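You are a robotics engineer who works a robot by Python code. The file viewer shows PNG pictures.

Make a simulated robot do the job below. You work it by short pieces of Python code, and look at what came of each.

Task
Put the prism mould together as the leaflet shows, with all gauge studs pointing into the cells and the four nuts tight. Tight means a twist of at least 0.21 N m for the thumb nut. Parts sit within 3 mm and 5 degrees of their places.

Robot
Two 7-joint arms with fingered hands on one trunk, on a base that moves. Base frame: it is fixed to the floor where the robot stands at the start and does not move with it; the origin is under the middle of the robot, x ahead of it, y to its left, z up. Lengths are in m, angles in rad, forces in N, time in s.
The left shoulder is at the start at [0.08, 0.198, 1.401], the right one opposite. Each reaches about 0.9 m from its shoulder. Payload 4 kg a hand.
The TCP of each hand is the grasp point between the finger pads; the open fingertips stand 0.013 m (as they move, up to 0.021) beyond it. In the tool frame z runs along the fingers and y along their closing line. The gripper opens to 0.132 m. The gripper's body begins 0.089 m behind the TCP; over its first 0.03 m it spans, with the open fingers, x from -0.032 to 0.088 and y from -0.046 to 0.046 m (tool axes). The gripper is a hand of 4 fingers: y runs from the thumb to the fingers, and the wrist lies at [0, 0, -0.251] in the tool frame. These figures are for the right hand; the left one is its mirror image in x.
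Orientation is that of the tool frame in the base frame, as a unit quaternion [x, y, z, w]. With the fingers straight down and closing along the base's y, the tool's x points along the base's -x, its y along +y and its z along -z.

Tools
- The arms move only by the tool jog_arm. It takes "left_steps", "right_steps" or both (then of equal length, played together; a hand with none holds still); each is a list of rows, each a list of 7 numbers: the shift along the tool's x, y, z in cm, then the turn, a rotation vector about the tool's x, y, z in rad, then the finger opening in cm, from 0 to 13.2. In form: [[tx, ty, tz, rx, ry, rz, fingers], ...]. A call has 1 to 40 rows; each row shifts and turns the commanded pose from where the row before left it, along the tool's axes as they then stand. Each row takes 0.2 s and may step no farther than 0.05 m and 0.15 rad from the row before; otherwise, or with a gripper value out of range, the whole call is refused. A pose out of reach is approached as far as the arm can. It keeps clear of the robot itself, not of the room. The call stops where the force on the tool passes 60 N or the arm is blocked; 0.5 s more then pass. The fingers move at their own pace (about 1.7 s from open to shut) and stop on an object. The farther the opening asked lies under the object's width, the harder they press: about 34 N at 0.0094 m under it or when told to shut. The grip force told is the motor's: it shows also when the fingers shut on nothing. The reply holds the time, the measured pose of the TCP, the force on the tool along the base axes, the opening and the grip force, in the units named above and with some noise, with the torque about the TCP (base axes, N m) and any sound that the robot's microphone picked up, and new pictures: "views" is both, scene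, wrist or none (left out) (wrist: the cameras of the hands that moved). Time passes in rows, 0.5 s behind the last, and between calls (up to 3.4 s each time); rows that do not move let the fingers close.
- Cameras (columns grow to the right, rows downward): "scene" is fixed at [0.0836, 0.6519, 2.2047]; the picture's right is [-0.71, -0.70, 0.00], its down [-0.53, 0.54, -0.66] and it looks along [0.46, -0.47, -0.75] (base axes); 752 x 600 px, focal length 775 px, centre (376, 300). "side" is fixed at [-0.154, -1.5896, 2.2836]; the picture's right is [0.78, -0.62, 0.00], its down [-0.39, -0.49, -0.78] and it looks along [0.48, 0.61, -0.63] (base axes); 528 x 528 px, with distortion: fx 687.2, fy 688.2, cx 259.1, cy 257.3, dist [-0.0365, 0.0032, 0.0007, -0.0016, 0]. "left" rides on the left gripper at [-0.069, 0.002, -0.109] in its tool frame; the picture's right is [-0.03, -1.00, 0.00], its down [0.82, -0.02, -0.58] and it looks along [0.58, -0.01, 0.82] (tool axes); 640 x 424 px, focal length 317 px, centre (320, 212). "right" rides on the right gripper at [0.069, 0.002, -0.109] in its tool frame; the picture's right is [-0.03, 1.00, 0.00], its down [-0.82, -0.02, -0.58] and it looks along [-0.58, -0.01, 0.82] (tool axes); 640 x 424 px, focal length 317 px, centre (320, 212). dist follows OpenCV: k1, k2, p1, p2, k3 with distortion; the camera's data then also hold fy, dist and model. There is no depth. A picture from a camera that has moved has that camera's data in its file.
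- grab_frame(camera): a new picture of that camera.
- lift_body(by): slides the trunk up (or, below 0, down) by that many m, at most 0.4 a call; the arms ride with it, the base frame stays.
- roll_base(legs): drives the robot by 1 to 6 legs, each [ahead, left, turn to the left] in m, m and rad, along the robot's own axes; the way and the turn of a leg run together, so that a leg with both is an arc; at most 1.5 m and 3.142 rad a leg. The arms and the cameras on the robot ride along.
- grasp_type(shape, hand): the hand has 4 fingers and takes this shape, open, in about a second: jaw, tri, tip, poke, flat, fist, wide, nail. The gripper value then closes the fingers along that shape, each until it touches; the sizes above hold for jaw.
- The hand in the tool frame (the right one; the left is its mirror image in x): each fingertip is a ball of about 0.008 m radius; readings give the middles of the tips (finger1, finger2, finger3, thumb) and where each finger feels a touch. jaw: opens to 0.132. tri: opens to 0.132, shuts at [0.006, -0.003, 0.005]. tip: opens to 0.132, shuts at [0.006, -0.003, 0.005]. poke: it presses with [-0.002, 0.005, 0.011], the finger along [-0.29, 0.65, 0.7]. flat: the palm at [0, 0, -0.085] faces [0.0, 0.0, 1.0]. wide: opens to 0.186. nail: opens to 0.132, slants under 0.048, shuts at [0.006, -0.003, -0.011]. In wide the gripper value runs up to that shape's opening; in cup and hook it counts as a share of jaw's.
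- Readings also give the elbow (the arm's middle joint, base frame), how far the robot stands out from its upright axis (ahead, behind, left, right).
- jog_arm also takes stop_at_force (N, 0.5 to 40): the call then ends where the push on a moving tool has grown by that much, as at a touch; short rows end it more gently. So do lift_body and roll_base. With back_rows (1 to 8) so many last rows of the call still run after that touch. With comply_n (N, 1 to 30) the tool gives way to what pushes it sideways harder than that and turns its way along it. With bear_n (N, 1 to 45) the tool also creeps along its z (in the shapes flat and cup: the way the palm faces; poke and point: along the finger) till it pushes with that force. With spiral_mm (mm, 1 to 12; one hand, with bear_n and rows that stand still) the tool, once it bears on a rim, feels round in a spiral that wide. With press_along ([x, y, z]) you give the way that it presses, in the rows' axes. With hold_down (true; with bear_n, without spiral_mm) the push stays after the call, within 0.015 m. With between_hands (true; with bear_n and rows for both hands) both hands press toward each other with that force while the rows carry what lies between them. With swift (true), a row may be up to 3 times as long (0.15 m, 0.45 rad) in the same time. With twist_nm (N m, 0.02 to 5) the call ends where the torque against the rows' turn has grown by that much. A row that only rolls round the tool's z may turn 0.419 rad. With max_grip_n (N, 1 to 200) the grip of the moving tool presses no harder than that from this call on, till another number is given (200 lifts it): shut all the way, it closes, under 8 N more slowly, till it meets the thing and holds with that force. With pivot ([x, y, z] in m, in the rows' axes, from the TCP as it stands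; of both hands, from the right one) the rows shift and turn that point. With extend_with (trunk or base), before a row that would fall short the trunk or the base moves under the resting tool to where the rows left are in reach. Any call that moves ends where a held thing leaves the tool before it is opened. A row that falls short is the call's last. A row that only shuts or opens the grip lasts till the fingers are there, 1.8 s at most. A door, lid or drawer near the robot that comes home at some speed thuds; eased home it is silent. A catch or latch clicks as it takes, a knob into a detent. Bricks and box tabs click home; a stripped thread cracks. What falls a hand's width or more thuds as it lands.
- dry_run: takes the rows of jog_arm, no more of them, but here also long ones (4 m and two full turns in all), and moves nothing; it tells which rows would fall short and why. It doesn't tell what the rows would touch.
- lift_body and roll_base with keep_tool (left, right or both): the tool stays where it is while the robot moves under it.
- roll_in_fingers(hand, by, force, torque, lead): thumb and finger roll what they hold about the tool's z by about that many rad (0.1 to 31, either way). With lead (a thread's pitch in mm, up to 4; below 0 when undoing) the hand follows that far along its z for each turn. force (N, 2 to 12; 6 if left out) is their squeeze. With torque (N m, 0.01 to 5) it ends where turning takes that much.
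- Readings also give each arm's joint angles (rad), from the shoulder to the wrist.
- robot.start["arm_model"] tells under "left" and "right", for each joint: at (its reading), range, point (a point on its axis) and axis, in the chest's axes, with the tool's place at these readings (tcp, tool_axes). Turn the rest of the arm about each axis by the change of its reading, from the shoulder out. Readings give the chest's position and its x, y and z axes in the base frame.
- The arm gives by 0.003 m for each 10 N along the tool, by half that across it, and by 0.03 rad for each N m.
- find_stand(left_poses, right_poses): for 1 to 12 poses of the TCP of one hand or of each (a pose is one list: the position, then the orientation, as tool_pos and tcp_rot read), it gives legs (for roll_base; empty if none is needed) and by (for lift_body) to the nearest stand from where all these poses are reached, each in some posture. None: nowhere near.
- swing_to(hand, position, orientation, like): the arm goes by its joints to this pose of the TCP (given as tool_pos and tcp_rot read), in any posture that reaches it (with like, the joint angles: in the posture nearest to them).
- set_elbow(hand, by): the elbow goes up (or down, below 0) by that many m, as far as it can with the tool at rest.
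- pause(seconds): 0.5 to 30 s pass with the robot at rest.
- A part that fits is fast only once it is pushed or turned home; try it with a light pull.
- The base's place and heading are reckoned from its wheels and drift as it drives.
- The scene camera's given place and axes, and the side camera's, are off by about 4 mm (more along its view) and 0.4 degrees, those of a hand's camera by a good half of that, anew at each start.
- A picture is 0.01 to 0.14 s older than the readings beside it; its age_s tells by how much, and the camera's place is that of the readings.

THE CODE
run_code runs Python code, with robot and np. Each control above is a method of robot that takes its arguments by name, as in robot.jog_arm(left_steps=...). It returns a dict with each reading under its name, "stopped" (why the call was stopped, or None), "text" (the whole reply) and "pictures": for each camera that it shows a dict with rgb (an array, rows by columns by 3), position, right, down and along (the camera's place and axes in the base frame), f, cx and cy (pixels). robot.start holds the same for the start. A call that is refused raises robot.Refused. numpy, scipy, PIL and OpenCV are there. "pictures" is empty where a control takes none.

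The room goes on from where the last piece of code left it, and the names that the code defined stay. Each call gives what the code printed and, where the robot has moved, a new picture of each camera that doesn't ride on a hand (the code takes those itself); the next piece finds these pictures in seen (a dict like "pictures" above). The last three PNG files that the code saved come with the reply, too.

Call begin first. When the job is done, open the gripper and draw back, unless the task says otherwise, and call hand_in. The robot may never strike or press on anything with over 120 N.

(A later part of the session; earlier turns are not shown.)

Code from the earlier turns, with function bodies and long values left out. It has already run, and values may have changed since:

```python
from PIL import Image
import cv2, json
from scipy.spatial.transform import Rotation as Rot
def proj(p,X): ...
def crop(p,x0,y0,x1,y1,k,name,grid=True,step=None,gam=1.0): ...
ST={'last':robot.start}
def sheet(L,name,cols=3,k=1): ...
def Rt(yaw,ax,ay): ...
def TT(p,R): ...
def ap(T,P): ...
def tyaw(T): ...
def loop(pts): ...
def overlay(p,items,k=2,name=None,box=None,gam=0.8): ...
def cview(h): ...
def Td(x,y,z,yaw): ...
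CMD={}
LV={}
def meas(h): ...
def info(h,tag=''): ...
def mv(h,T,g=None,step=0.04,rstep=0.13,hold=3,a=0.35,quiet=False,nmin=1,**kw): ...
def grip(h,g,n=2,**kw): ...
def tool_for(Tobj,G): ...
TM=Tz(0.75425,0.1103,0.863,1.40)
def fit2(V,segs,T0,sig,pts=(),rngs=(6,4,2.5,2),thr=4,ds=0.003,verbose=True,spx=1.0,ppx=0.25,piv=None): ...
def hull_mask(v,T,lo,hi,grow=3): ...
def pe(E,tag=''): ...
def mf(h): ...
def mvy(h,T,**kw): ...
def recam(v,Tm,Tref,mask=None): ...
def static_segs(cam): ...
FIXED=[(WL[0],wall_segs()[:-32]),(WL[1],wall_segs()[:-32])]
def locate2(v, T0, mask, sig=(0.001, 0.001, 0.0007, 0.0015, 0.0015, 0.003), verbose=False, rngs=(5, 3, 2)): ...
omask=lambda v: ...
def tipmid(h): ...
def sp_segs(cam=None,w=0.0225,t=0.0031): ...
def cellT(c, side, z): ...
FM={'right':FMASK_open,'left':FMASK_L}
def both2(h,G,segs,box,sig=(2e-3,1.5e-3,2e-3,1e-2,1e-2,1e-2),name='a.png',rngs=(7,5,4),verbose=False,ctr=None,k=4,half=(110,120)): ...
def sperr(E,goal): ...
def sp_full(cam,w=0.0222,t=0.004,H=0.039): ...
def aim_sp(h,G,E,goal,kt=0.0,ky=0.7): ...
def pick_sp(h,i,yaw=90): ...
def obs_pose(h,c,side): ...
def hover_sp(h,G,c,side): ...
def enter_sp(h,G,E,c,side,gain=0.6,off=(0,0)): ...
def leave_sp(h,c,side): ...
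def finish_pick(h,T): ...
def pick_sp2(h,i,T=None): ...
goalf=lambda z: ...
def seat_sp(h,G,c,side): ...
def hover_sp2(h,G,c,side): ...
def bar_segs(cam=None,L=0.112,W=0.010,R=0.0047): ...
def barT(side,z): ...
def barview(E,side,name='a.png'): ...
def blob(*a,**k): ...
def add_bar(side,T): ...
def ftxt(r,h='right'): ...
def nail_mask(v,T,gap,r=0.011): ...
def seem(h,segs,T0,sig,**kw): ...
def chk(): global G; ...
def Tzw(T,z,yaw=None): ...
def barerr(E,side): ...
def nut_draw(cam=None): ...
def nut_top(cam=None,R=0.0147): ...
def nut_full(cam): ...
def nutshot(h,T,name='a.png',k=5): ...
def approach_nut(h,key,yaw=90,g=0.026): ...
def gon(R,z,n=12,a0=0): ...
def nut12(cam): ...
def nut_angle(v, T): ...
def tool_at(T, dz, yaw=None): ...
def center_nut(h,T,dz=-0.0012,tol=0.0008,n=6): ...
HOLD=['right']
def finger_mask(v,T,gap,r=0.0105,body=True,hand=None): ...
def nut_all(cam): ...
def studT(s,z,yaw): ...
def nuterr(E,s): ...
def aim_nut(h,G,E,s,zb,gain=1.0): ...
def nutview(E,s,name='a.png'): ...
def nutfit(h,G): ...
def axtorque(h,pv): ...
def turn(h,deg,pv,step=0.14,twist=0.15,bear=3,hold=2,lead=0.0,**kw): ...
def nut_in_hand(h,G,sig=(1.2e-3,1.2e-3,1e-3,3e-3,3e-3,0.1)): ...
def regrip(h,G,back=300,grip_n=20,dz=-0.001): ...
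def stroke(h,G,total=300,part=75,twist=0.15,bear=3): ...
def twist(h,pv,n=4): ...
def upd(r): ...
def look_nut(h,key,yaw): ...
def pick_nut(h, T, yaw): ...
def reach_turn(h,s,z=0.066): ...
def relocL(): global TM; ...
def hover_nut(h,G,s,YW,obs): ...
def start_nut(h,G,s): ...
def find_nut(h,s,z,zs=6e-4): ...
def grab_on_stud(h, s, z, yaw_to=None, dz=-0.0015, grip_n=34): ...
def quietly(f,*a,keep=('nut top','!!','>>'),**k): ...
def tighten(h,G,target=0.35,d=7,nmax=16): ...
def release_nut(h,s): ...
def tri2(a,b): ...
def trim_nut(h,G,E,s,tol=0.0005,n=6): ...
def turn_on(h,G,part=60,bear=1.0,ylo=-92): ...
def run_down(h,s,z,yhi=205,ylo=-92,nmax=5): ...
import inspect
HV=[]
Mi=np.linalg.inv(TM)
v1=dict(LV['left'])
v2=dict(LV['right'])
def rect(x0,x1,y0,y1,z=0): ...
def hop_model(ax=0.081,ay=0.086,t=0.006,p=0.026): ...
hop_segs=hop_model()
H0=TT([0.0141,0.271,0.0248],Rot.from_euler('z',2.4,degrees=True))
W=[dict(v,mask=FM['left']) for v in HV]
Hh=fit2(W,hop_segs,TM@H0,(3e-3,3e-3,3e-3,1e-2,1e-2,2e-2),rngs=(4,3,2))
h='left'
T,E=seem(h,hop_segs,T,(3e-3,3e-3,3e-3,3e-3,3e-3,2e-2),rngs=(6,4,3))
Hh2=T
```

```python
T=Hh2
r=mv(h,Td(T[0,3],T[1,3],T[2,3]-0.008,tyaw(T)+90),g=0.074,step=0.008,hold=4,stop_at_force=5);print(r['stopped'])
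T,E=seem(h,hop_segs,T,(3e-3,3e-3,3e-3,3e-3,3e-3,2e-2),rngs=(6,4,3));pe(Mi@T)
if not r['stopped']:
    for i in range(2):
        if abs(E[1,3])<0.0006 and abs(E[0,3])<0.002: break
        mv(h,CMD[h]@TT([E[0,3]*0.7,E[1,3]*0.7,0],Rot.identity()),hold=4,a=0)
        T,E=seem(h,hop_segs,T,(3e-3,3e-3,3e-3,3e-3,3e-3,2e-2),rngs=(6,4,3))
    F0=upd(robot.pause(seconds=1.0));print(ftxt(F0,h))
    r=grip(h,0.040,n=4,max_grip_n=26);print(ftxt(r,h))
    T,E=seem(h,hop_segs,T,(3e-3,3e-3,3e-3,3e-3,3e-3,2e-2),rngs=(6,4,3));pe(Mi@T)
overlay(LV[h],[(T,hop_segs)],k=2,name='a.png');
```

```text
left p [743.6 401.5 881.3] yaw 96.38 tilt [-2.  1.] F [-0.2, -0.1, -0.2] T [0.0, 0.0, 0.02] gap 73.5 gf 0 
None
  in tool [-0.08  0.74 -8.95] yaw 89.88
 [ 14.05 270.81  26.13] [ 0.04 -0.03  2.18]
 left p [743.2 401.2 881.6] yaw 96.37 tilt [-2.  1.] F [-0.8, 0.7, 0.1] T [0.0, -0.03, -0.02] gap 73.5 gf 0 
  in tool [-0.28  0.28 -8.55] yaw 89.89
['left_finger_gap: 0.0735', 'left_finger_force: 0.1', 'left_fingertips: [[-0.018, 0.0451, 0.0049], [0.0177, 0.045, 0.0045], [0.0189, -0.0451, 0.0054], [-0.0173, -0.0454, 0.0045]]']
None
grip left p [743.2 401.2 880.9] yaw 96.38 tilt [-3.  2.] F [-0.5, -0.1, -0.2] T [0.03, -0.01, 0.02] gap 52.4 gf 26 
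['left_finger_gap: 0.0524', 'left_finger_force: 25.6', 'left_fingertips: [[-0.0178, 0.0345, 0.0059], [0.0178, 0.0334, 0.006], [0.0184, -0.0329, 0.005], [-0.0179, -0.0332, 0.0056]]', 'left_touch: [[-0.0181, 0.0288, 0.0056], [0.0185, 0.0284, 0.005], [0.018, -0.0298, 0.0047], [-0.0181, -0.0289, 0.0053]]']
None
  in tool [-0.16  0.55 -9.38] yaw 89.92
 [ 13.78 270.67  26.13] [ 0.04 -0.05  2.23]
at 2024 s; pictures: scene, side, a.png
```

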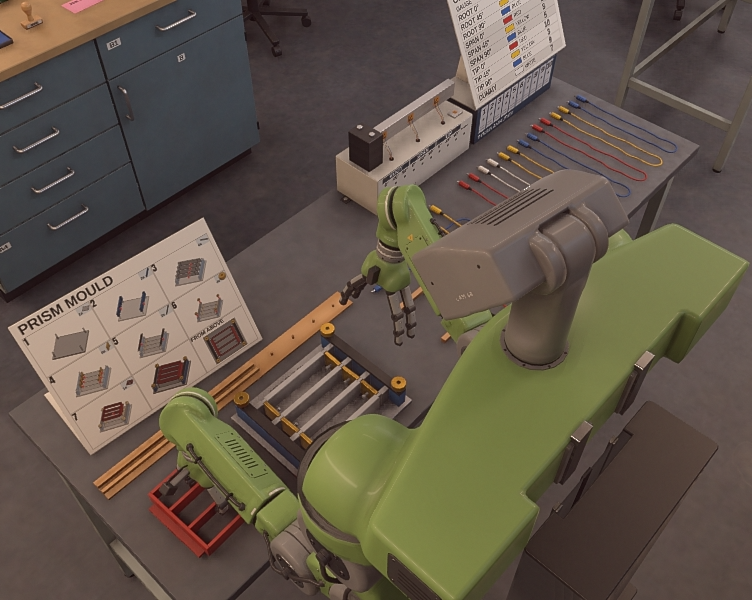

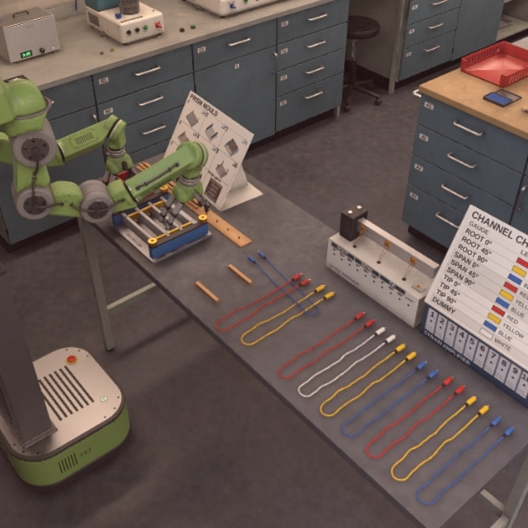

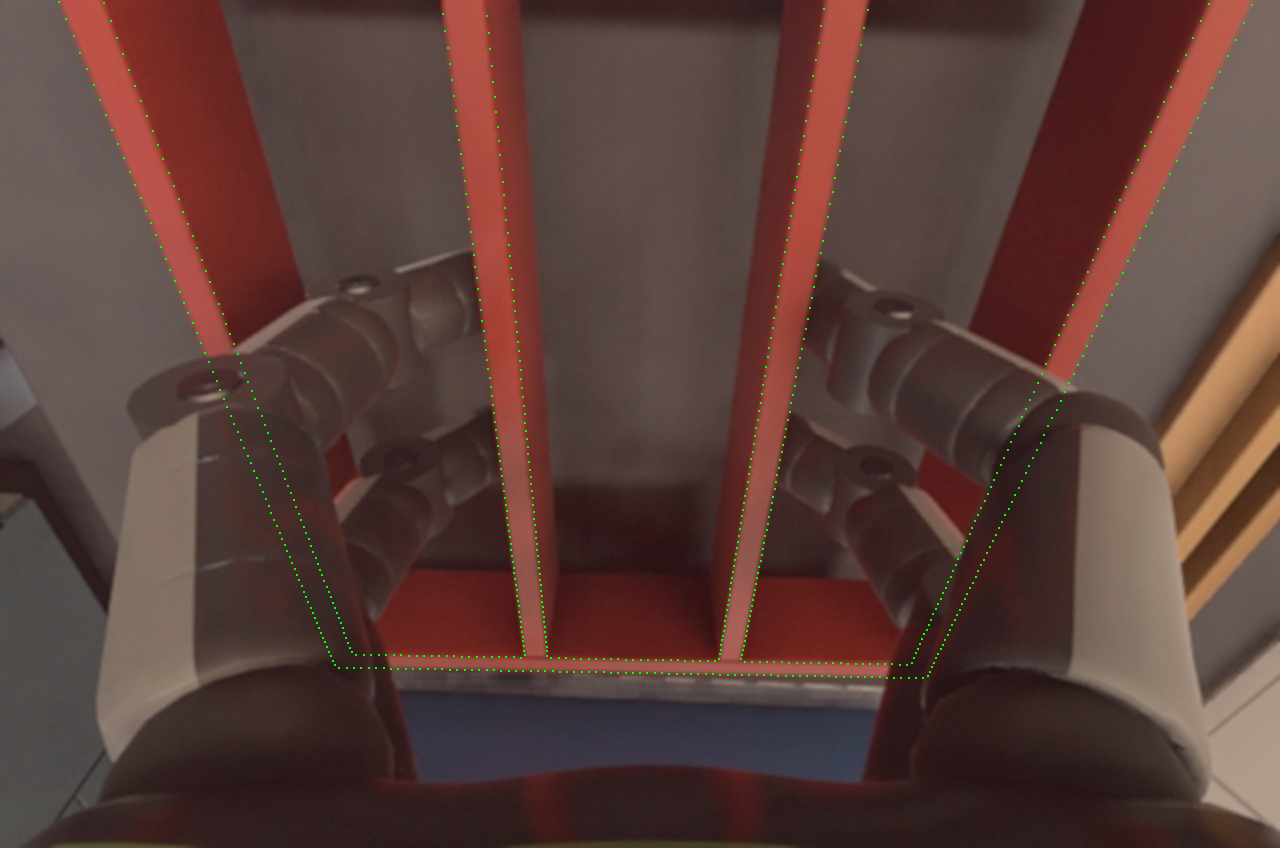

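```python
G=E.copy()
C0=CMD[h].copy()
def up(T,dz): U=T.copy();U[2,3]+=dz;return U
r=mv(h,up(C0,0.015),step=0.005,hold=6)
T,E=seem(h,hop_segs,LV[h]['T']@G,(3e-3,3e-3,3e-3,3e-2,3e-2,2e-2),rngs=(6,4,3));pe(Mi@T);pe(np.linalg.inv(G)@E,'slip')
if abs(E[2,3]-G[2,3])<0.002:
    r=mv(h,up(C0,0.125),step=0.015,hold=6)
    T,E=seem(h,hop_segs,LV[h]['T']@E,(3e-3,3e-3,3e-3,3e-2,3e-2,2e-2),rngs=(6,4,3));pe(Mi@T);pe(np.linalg.inv(G)@E,'slip');G=E
v=cview('right');crop(v,100,100,540,424,3,'a.png',gam=0.7,grid=False);
```

```text
left p [744.8 399.7 896.8] yaw 96.46 tilt [-2.  2.] F [0.5, 0.2, -3.0] T [-0.01, -0.02, -0.01] gap 52.4 gf 26 
  in tool [-0.04  0.56 -9.38] yaw 89.92
 [ 15.67 268.62  42.18] [ 0.01 -0.12  2.35]
slip [-0.   -0.12 -0.01] [-0.08 -0.02 -0.  ]
 left p [ 742.   399.7 1007.7] yaw 96.46 tilt [-3.  0.] F [0.2, 0.0, -1.8] T [-0.01, 0.0, 0.01] gap 52.4 gf 26 
  in tool [-0.17  0.54 -9.37] yaw 89.93
 [ 12.51 268.81 153.06] [-0.15 -0.01  2.35]
slip [ 0.01  0.01 -0.02] [-0.07  0.    0.  ]
at 2029 s; pictures: scene, side, a.png
```

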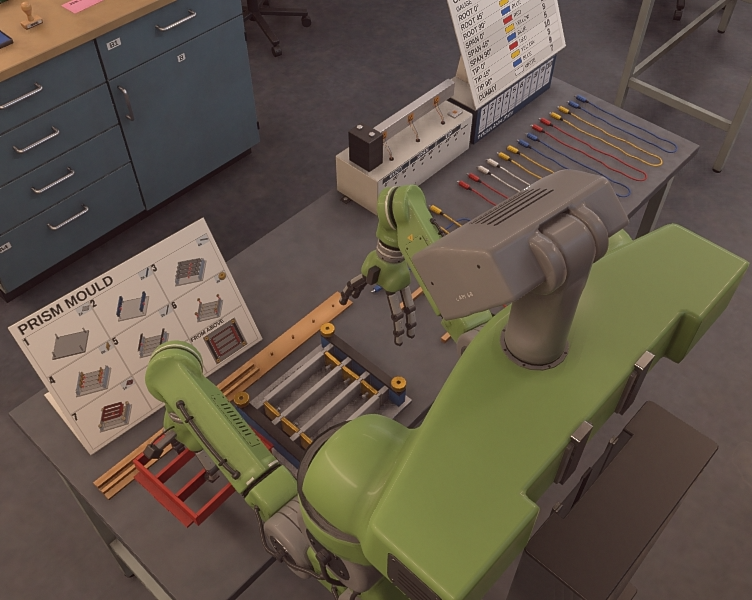

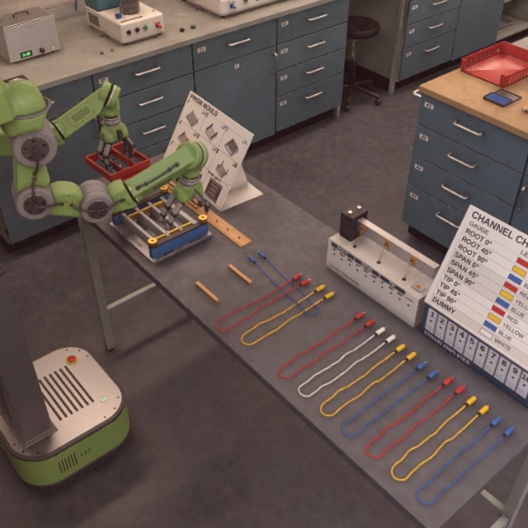

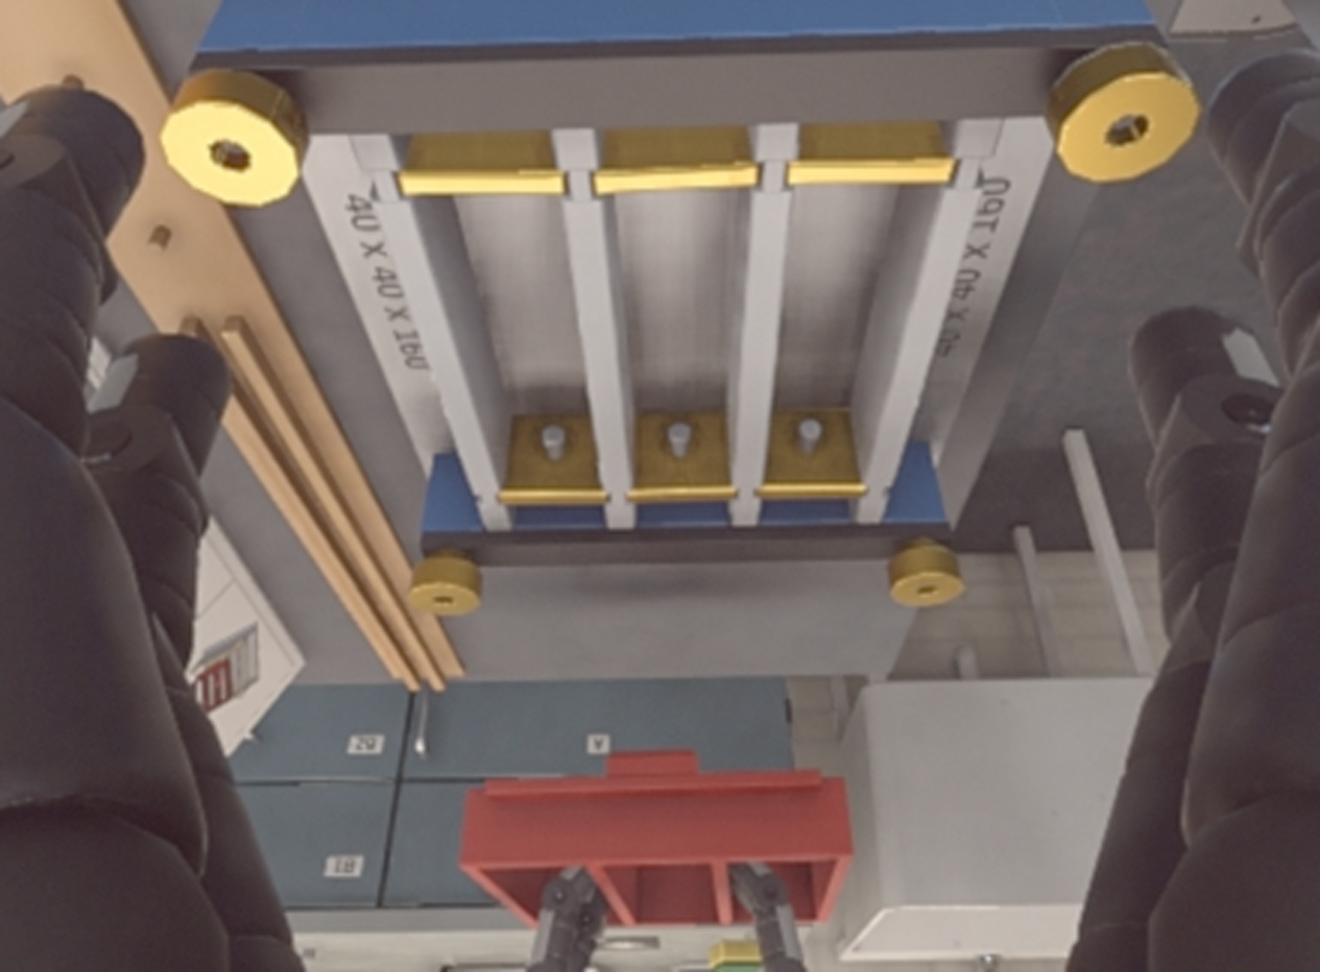

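```python
mv('right',TM@TT([0.0,-0.205,0.15],Rt(90,15,0)),quiet=True)
mv('right',TM@TT([0.0,-0.205,0.085],Rt(90,22,0)),hold=4)
goal=TT([0.0003,0,0.135],Rot.identity())
Tg=tool_for(TM@goal,G)
mv(h,[Td(Tg[0,3],Tg[1,3],CMD[h][2,3],tyaw(TM)+90),Td(*Tg[:3,3],tyaw(TM)+90)],step=0.02,hold=6)
v=cview('right');w=LV[h];O=w['T']@G
sheet([overlay(v,[(TM,static_segs),(O,hop_segs)],k=2),overlay(w,[(TM,static_segs),(O,hop_segs)],k=2)],'a.png',cols=1)
crop(v,160,120,480,380,4,'b.png',gam=0.7);
```

```text
right p [762.3 -72.5 947.5] yaw 93.61 tilt [-22. 374.] F [-0.4, 0.5, 0.3] T [0.01, 0.02, 0.01] gap 131.8 gf 0 
 left p [748.2 129.1 987. ] yaw 94.03 tilt [8. 1.] F [-0.2, 0.3, -2.1] T [-0.01, 0.01, 0.02] gap 52.1 gf 26
at 2036 s; pictures: scene, side, a.png, b.png
```

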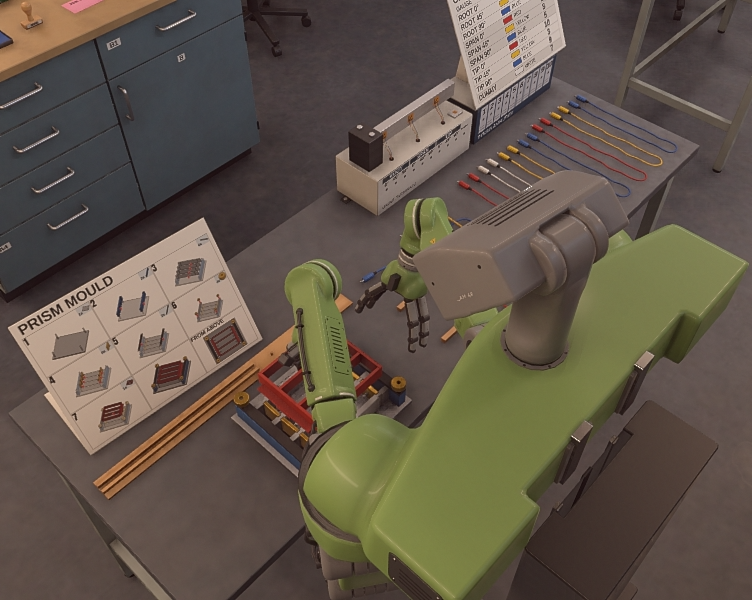

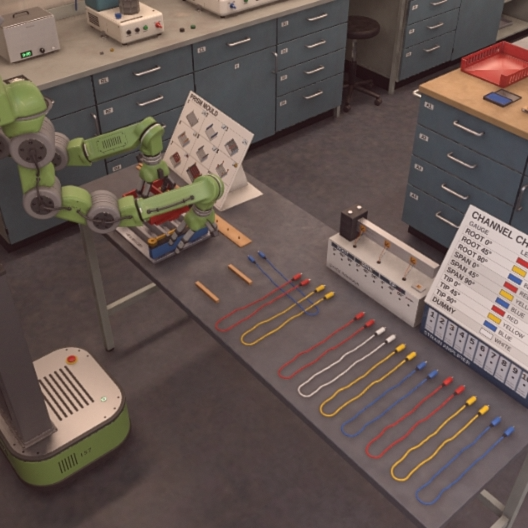

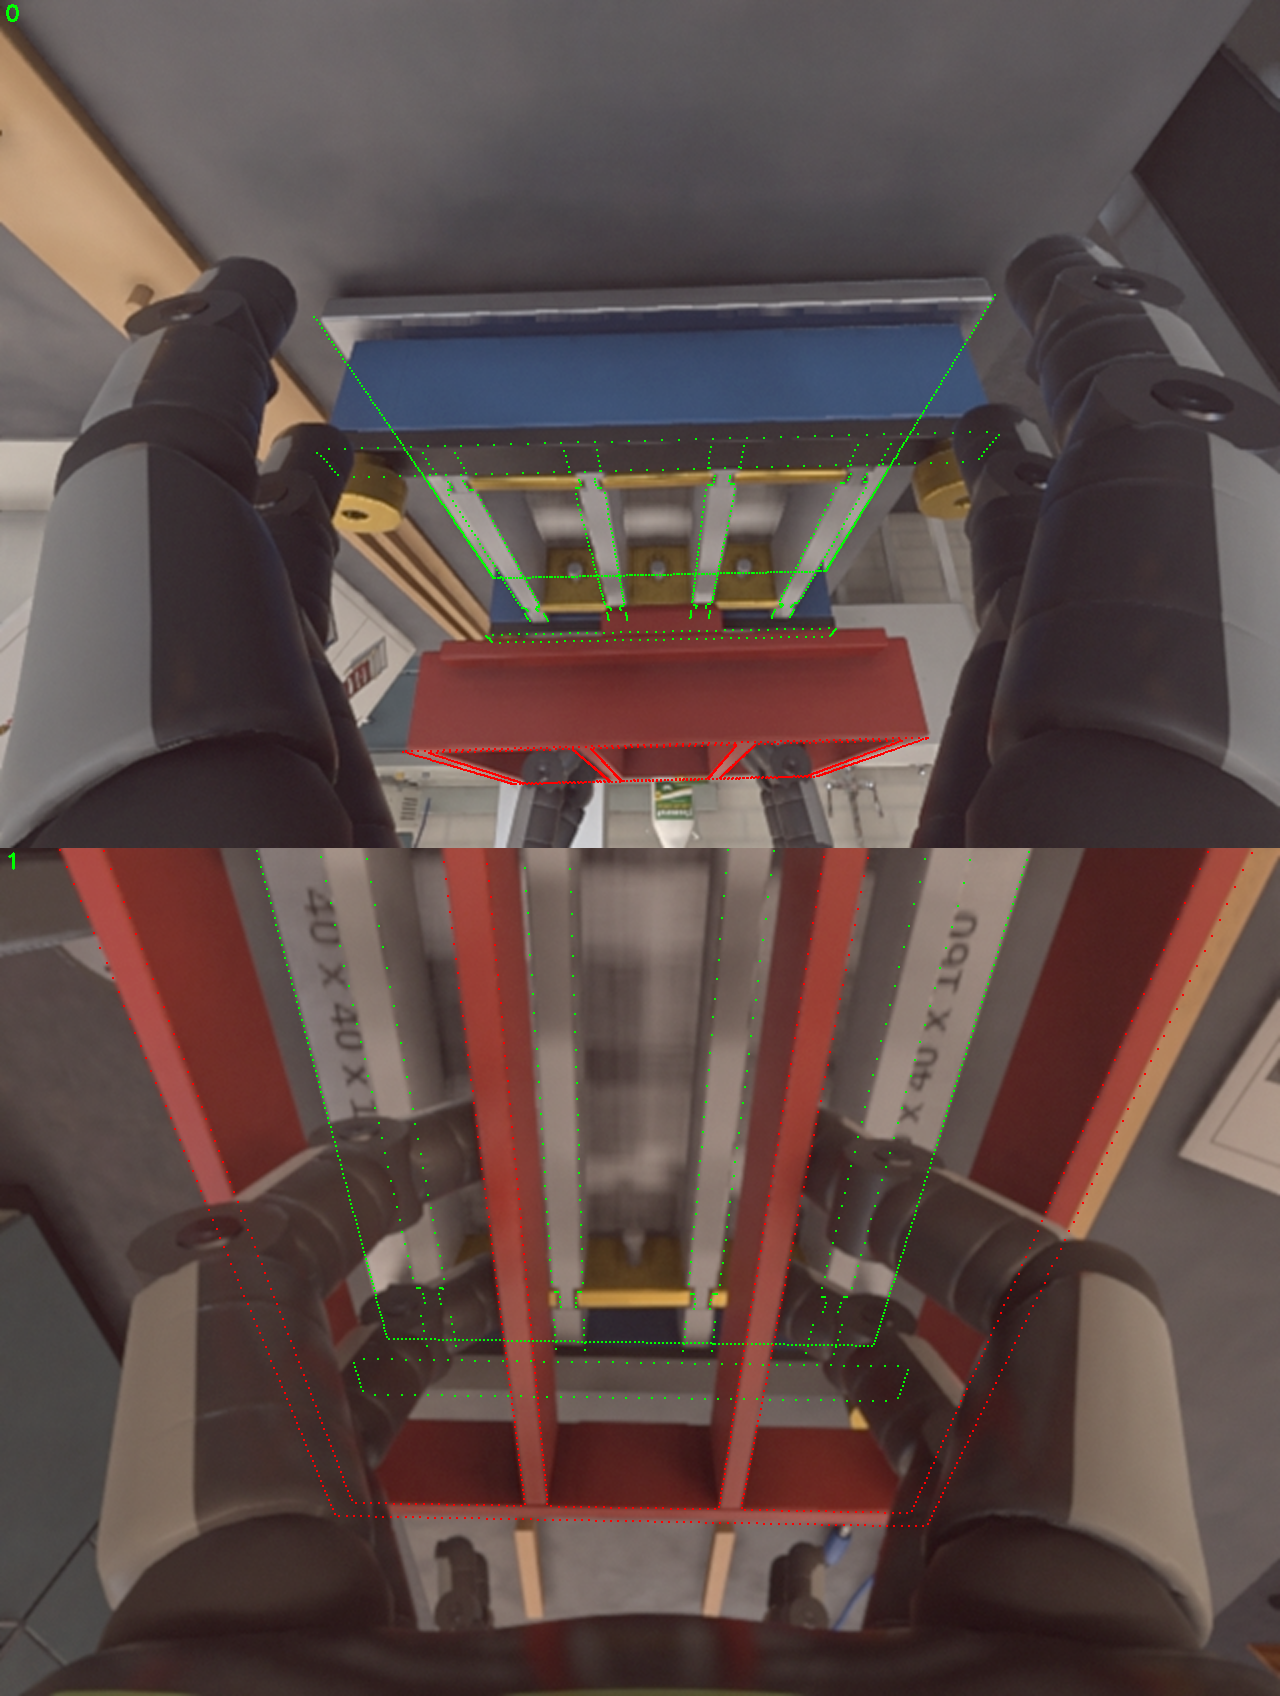

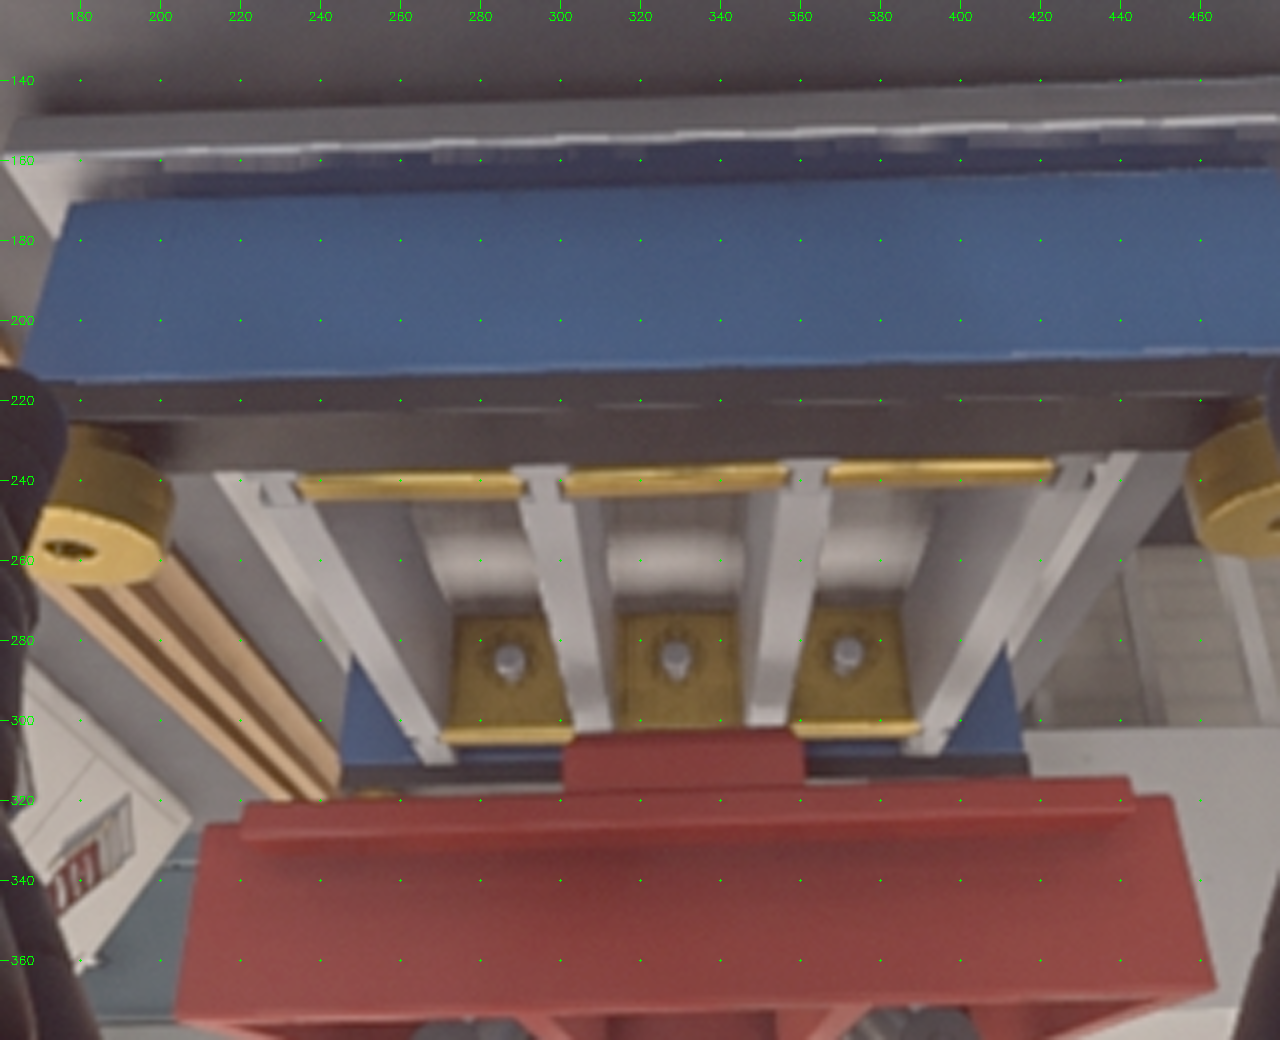

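```python
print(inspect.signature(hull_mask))
def boxmask(v,O,lo,hi,grow=2):
    P=np.array([[x,y,z] for x in(lo[0],hi[0]) for y in np.linspace(lo[1],hi[1],9) for z in(lo[2],hi[2])]);P=ap(O,P)
    P=P[(P-v['position'])@v['along']>0.01];m=np.zeros((424,640),np.uint8)
    if len(P)>2: cv2.fillConvexPoly(m,cv2.convexHull(np.clip(proj(v,P),-3000,3000).astype(np.int32)),1)
    return cv2.dilate(m,np.ones((2*grow+1,)*2,np.uint8))>0
def hopmask(v,O,grow=3):
    B=[((x-.003,-.086,-.03),(x+.003,.086,0)) for x in(-.078,-.026,.026,.078)]
    for s_ in(-1,1):
        a,b=sorted([s_*.08,s_*.086]);B.append(((-.081,a,-.03),(.081,b,0)))
        a,b=sorted([s_*.086,s_*.107]);B.append(((-.071,a,-.03),(.071,b,-.025)));B.append(((-.02,a,-.038),(.02,b,-.03)))
    m=np.zeros((424,640),bool)
    for lo,hi in B:m|=boxmask(v,O,lo,hi,grow)
    return m
def hop2(G,name='a.png',verbose=True):
    vh=cview('left');vo=cview('right');O=vh['T']@G;gap=ST['last']['left_finger_gap']
    fh=finger_mask(vh,vh['T'],gap,body=False);fh[378:]=True;fo=FM['right']|finger_mask(vo,vh['T'],gap)
    sg=(1.5e-3,1.5e-3,1e-3,2e-3,2e-3,4e-3)
    Th=locate2(vh,TM,fh|hopmask(vh,O),sig=sg,verbose=verbose);To=locate2(vo,TM,fo|hopmask(vo,O),sig=sg,verbose=verbose)
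    wh=recam(vh,Th,TM,fh);wo=recam(vo,To,TM,fo);Tt=TM@np.linalg.inv(Th)@vh['T']
    s6=(2e-3,2e-3,2e-3,1e-2,1e-2,1e-2)
    O1=fit2([wh],hop_segs,Tt@G,s6,rngs=(4,3,2),verbose=False);pe(np.linalg.inv(TM)@O1,'own cam')
    O2=fit2([wo],hop_segs,Tt@G,(2e-3,2e-3,2e-3,2e-3,2e-3,3e-3),rngs=(4,3,2),verbose=False);pe(np.linalg.inv(TM)@O2,'obs cam')
    O=fit2([wh,wo],hop_segs,Tt@G,s6,rngs=(4,3,2),verbose=verbose);pe(np.linalg.inv(TM)@O,'both')
    LV['both']=(wh,wo)
    if name: Image.fromarray(np.vstack([overlay(wo,[(TM,static_segs),(O,hop_segs)],k=4,box=(160,160,480,380)),overlay(wh,[(TM,static_segs),(O,hop_segs)],k=4,box=(160,130,480,350))])).save(name)
    return np.linalg.inv(TM)@O,np.linalg.inv(vh['T'])@vh['T']@np.linalg.inv(Tt)@O
goal=TT([0.0003,0,0.094],Rot.identity());Tg=tool_for(TM@goal,G)
mv(h,Td(*Tg[:3,3],tyaw(TM)+90),step=0.01,hold=6,stop_at_force=5)
E,G2=hop2(G)
for T_,sg in FIXED: pe(T_)
```

```text
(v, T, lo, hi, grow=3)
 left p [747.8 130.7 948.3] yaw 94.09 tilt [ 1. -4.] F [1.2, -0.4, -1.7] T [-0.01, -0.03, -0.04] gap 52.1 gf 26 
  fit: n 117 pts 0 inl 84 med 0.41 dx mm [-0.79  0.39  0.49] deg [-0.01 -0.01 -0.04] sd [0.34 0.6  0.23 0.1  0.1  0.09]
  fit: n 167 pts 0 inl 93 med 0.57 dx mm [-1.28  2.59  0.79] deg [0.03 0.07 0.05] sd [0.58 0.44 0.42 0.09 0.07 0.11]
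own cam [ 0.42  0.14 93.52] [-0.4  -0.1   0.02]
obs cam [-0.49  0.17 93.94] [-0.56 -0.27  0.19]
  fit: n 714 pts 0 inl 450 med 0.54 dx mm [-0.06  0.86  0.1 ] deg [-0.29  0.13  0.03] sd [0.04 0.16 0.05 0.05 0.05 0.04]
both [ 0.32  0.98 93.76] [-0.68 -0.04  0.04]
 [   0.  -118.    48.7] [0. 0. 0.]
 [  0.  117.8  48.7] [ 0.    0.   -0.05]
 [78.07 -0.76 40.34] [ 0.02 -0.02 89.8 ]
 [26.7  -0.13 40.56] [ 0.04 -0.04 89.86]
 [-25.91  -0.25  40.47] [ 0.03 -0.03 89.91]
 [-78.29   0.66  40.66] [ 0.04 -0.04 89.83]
at 2039 s; pictures: scene, side, a.png
```

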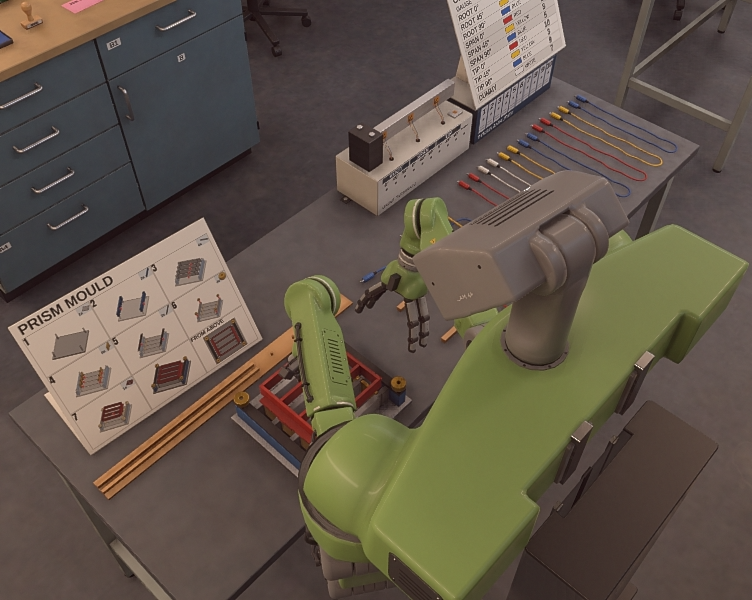

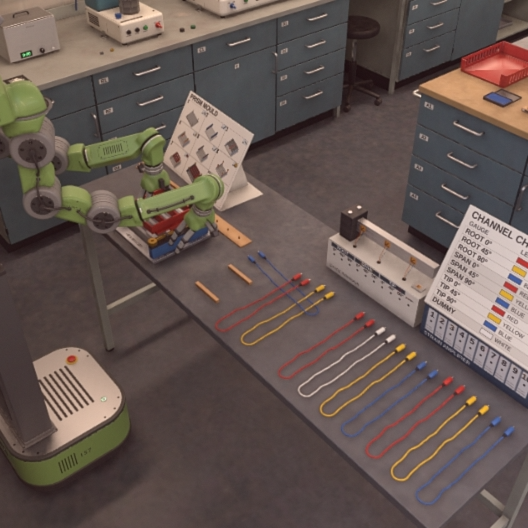

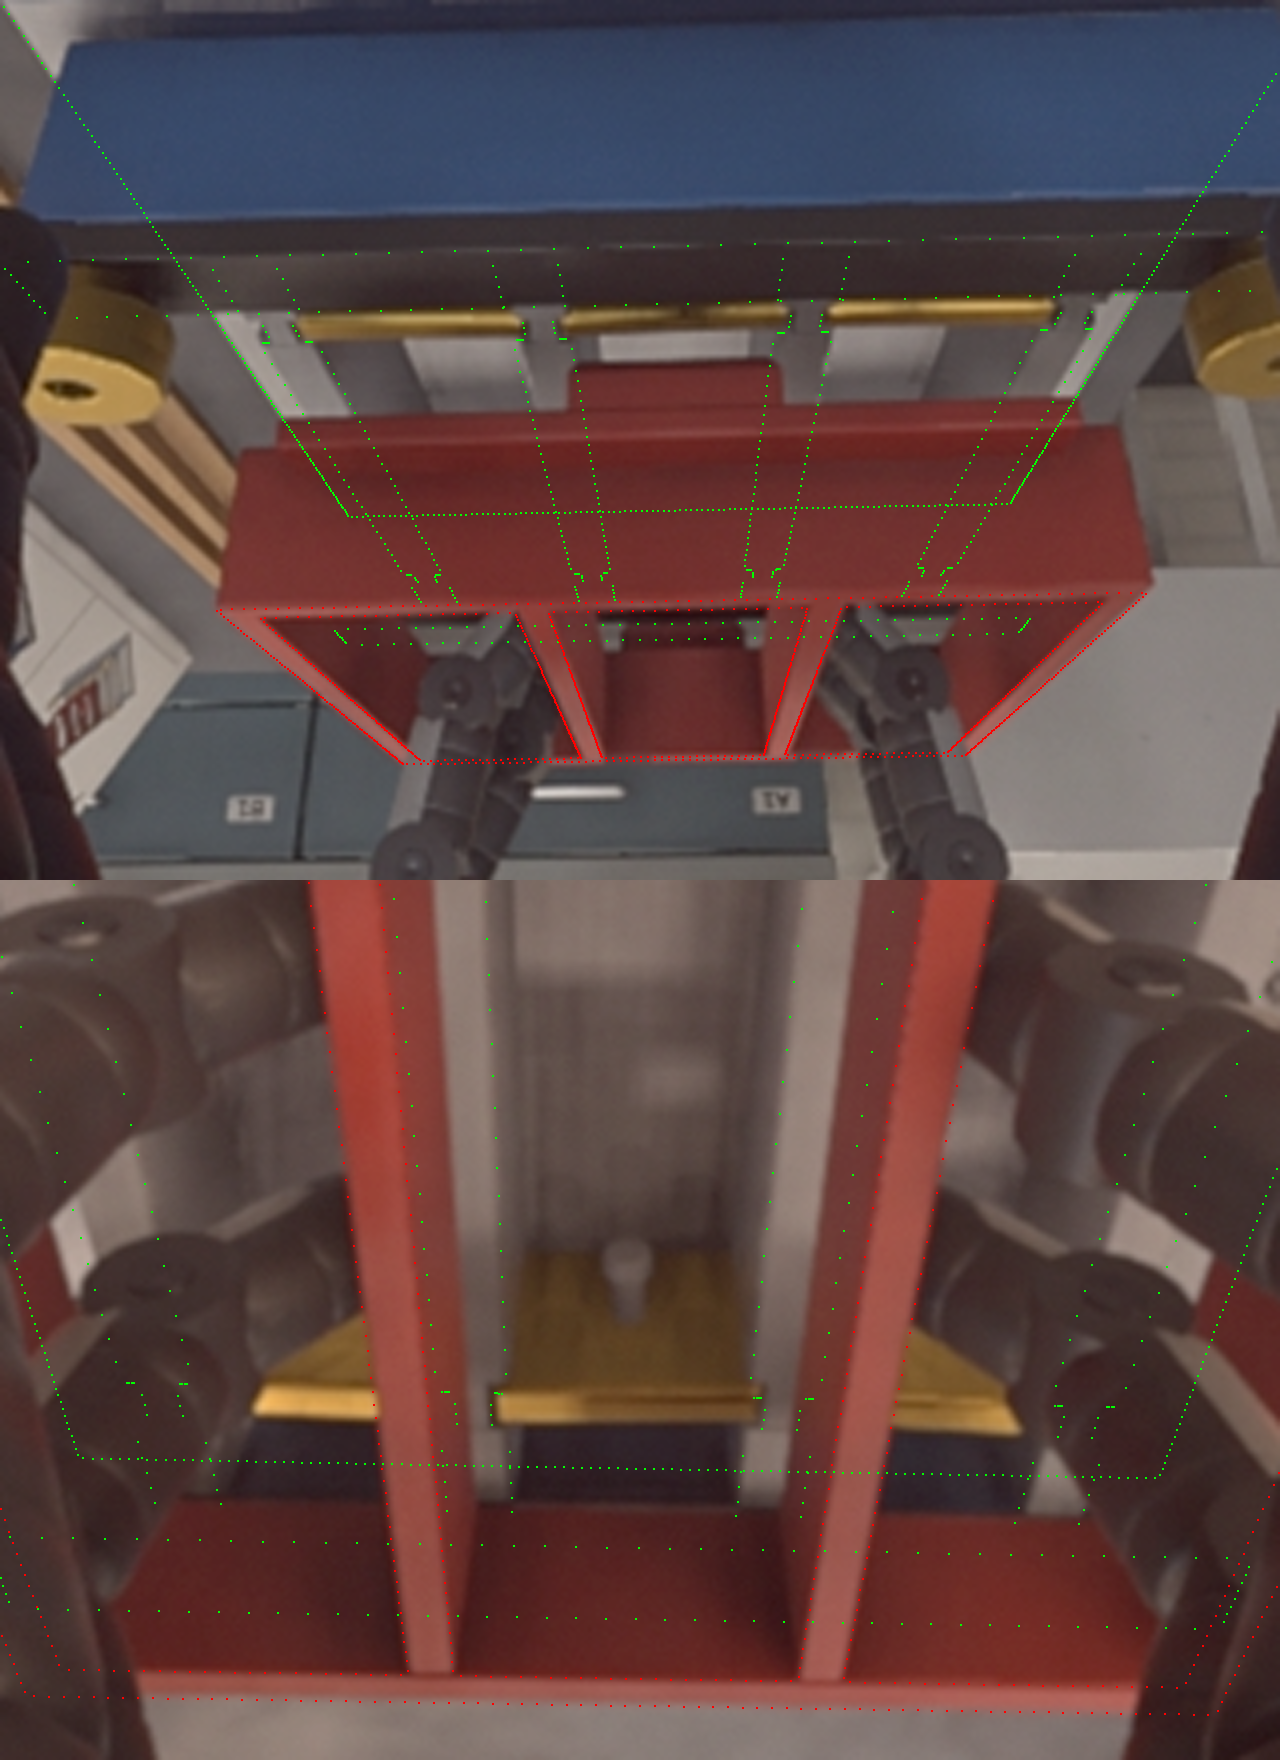

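```python
r=mv(h,up(CMD[h],-0.012),step=0.004,hold=5,stop_at_force=4,a=0);print(r['stopped'])
E,G2=hop2(G,name=None,verbose=False)
if not r['stopped'] and np.hypot(E[0,3]-0.0003,E[1,3])<0.0018:
    r=mv(h,up(CMD[h],0.0685-E[2,3]),step=0.0015,hold=5,stop_at_force=5,a=0);print(r['stopped'])
    r=upd(robot.pause(seconds=1.0));info(h)
    E,G2=hop2(G,verbose=False)
```

```text
left p [748.  130.8 936.6] yaw 94.09 tilt [-0. -3.] F [-0.1, 0.4, -2.0] T [0.0, 0.01, 0.0] gap 52.1 gf 26 
None
own cam [ 0.61  1.54 83.01] [-0.31 -0.25  0.31]
obs cam [ 0.09  0.06 82.47] [-0.56 -0.18  0.31]
both [ 0.5   2.34 83.04] [-0.68 -0.32  0.38]
at 2041 s; pictures: scene, side
```

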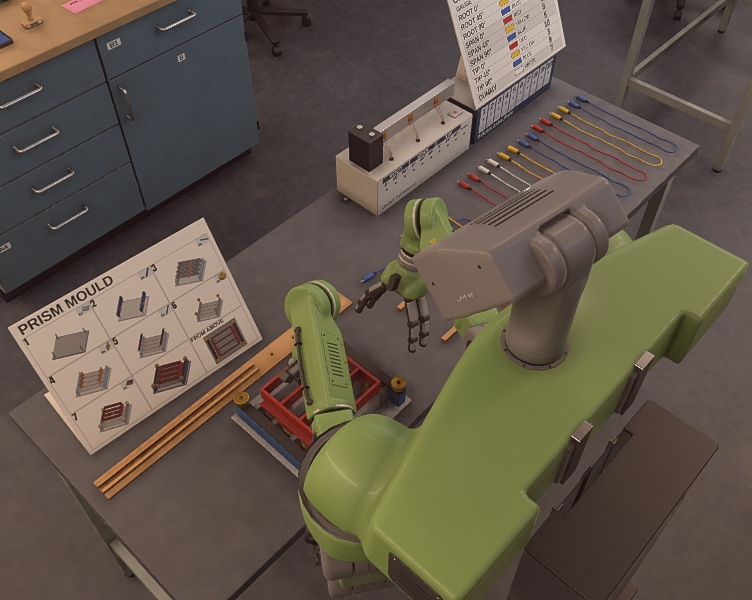

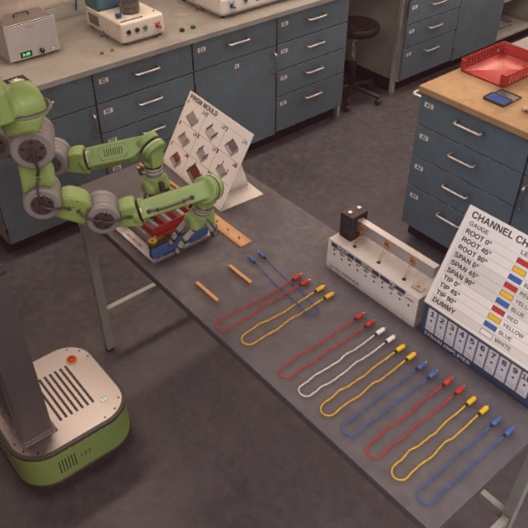

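```python
Ck=CMD[h].copy();Ck[:3,3]+=TM[:3,:3]@[0,-0.0005,0]
z_now=(Mi@meas(h)@G)[2,3];print(z_now)
r=mv(h,up(Ck,0.0685-z_now),step=0.0012,hold=5,stop_at_force=4,a=0);print(r['stopped'])
r=upd(robot.pause(seconds=1.0));info(h);pe(Mi@meas(h)@G,'kin')
E,G2=hop2(G,verbose=False)
```

```text
0.08224378690781842
 left p [748.  131.  924.5] yaw 94.07 tilt [0. 0.] F [1.3, 0.0, 0.9] T [0.0, 0.02, 0.01] gap 52.1 gf 26 
None
 left p [748.  131.  924.5] yaw 94.07 tilt [-1.  0.] F [1.2, -0.8, 1.2] T [0.05, 0.03, -0.01] gap 52.1 gf 26 
kin [-0.37  0.89 70.17] [-0.13 -0.08 -0.02]
own cam [-0.09 -1.32 70.43] [ 0.09 -0.01  0.14]
obs cam [-0.54 -0.43 70.75] [-0.22 -0.14  0.25]
both [-0.26 -0.17 70.7 ] [-0.22 -0.08  0.19]
at 2046 s; pictures: scene, side, a.png
```

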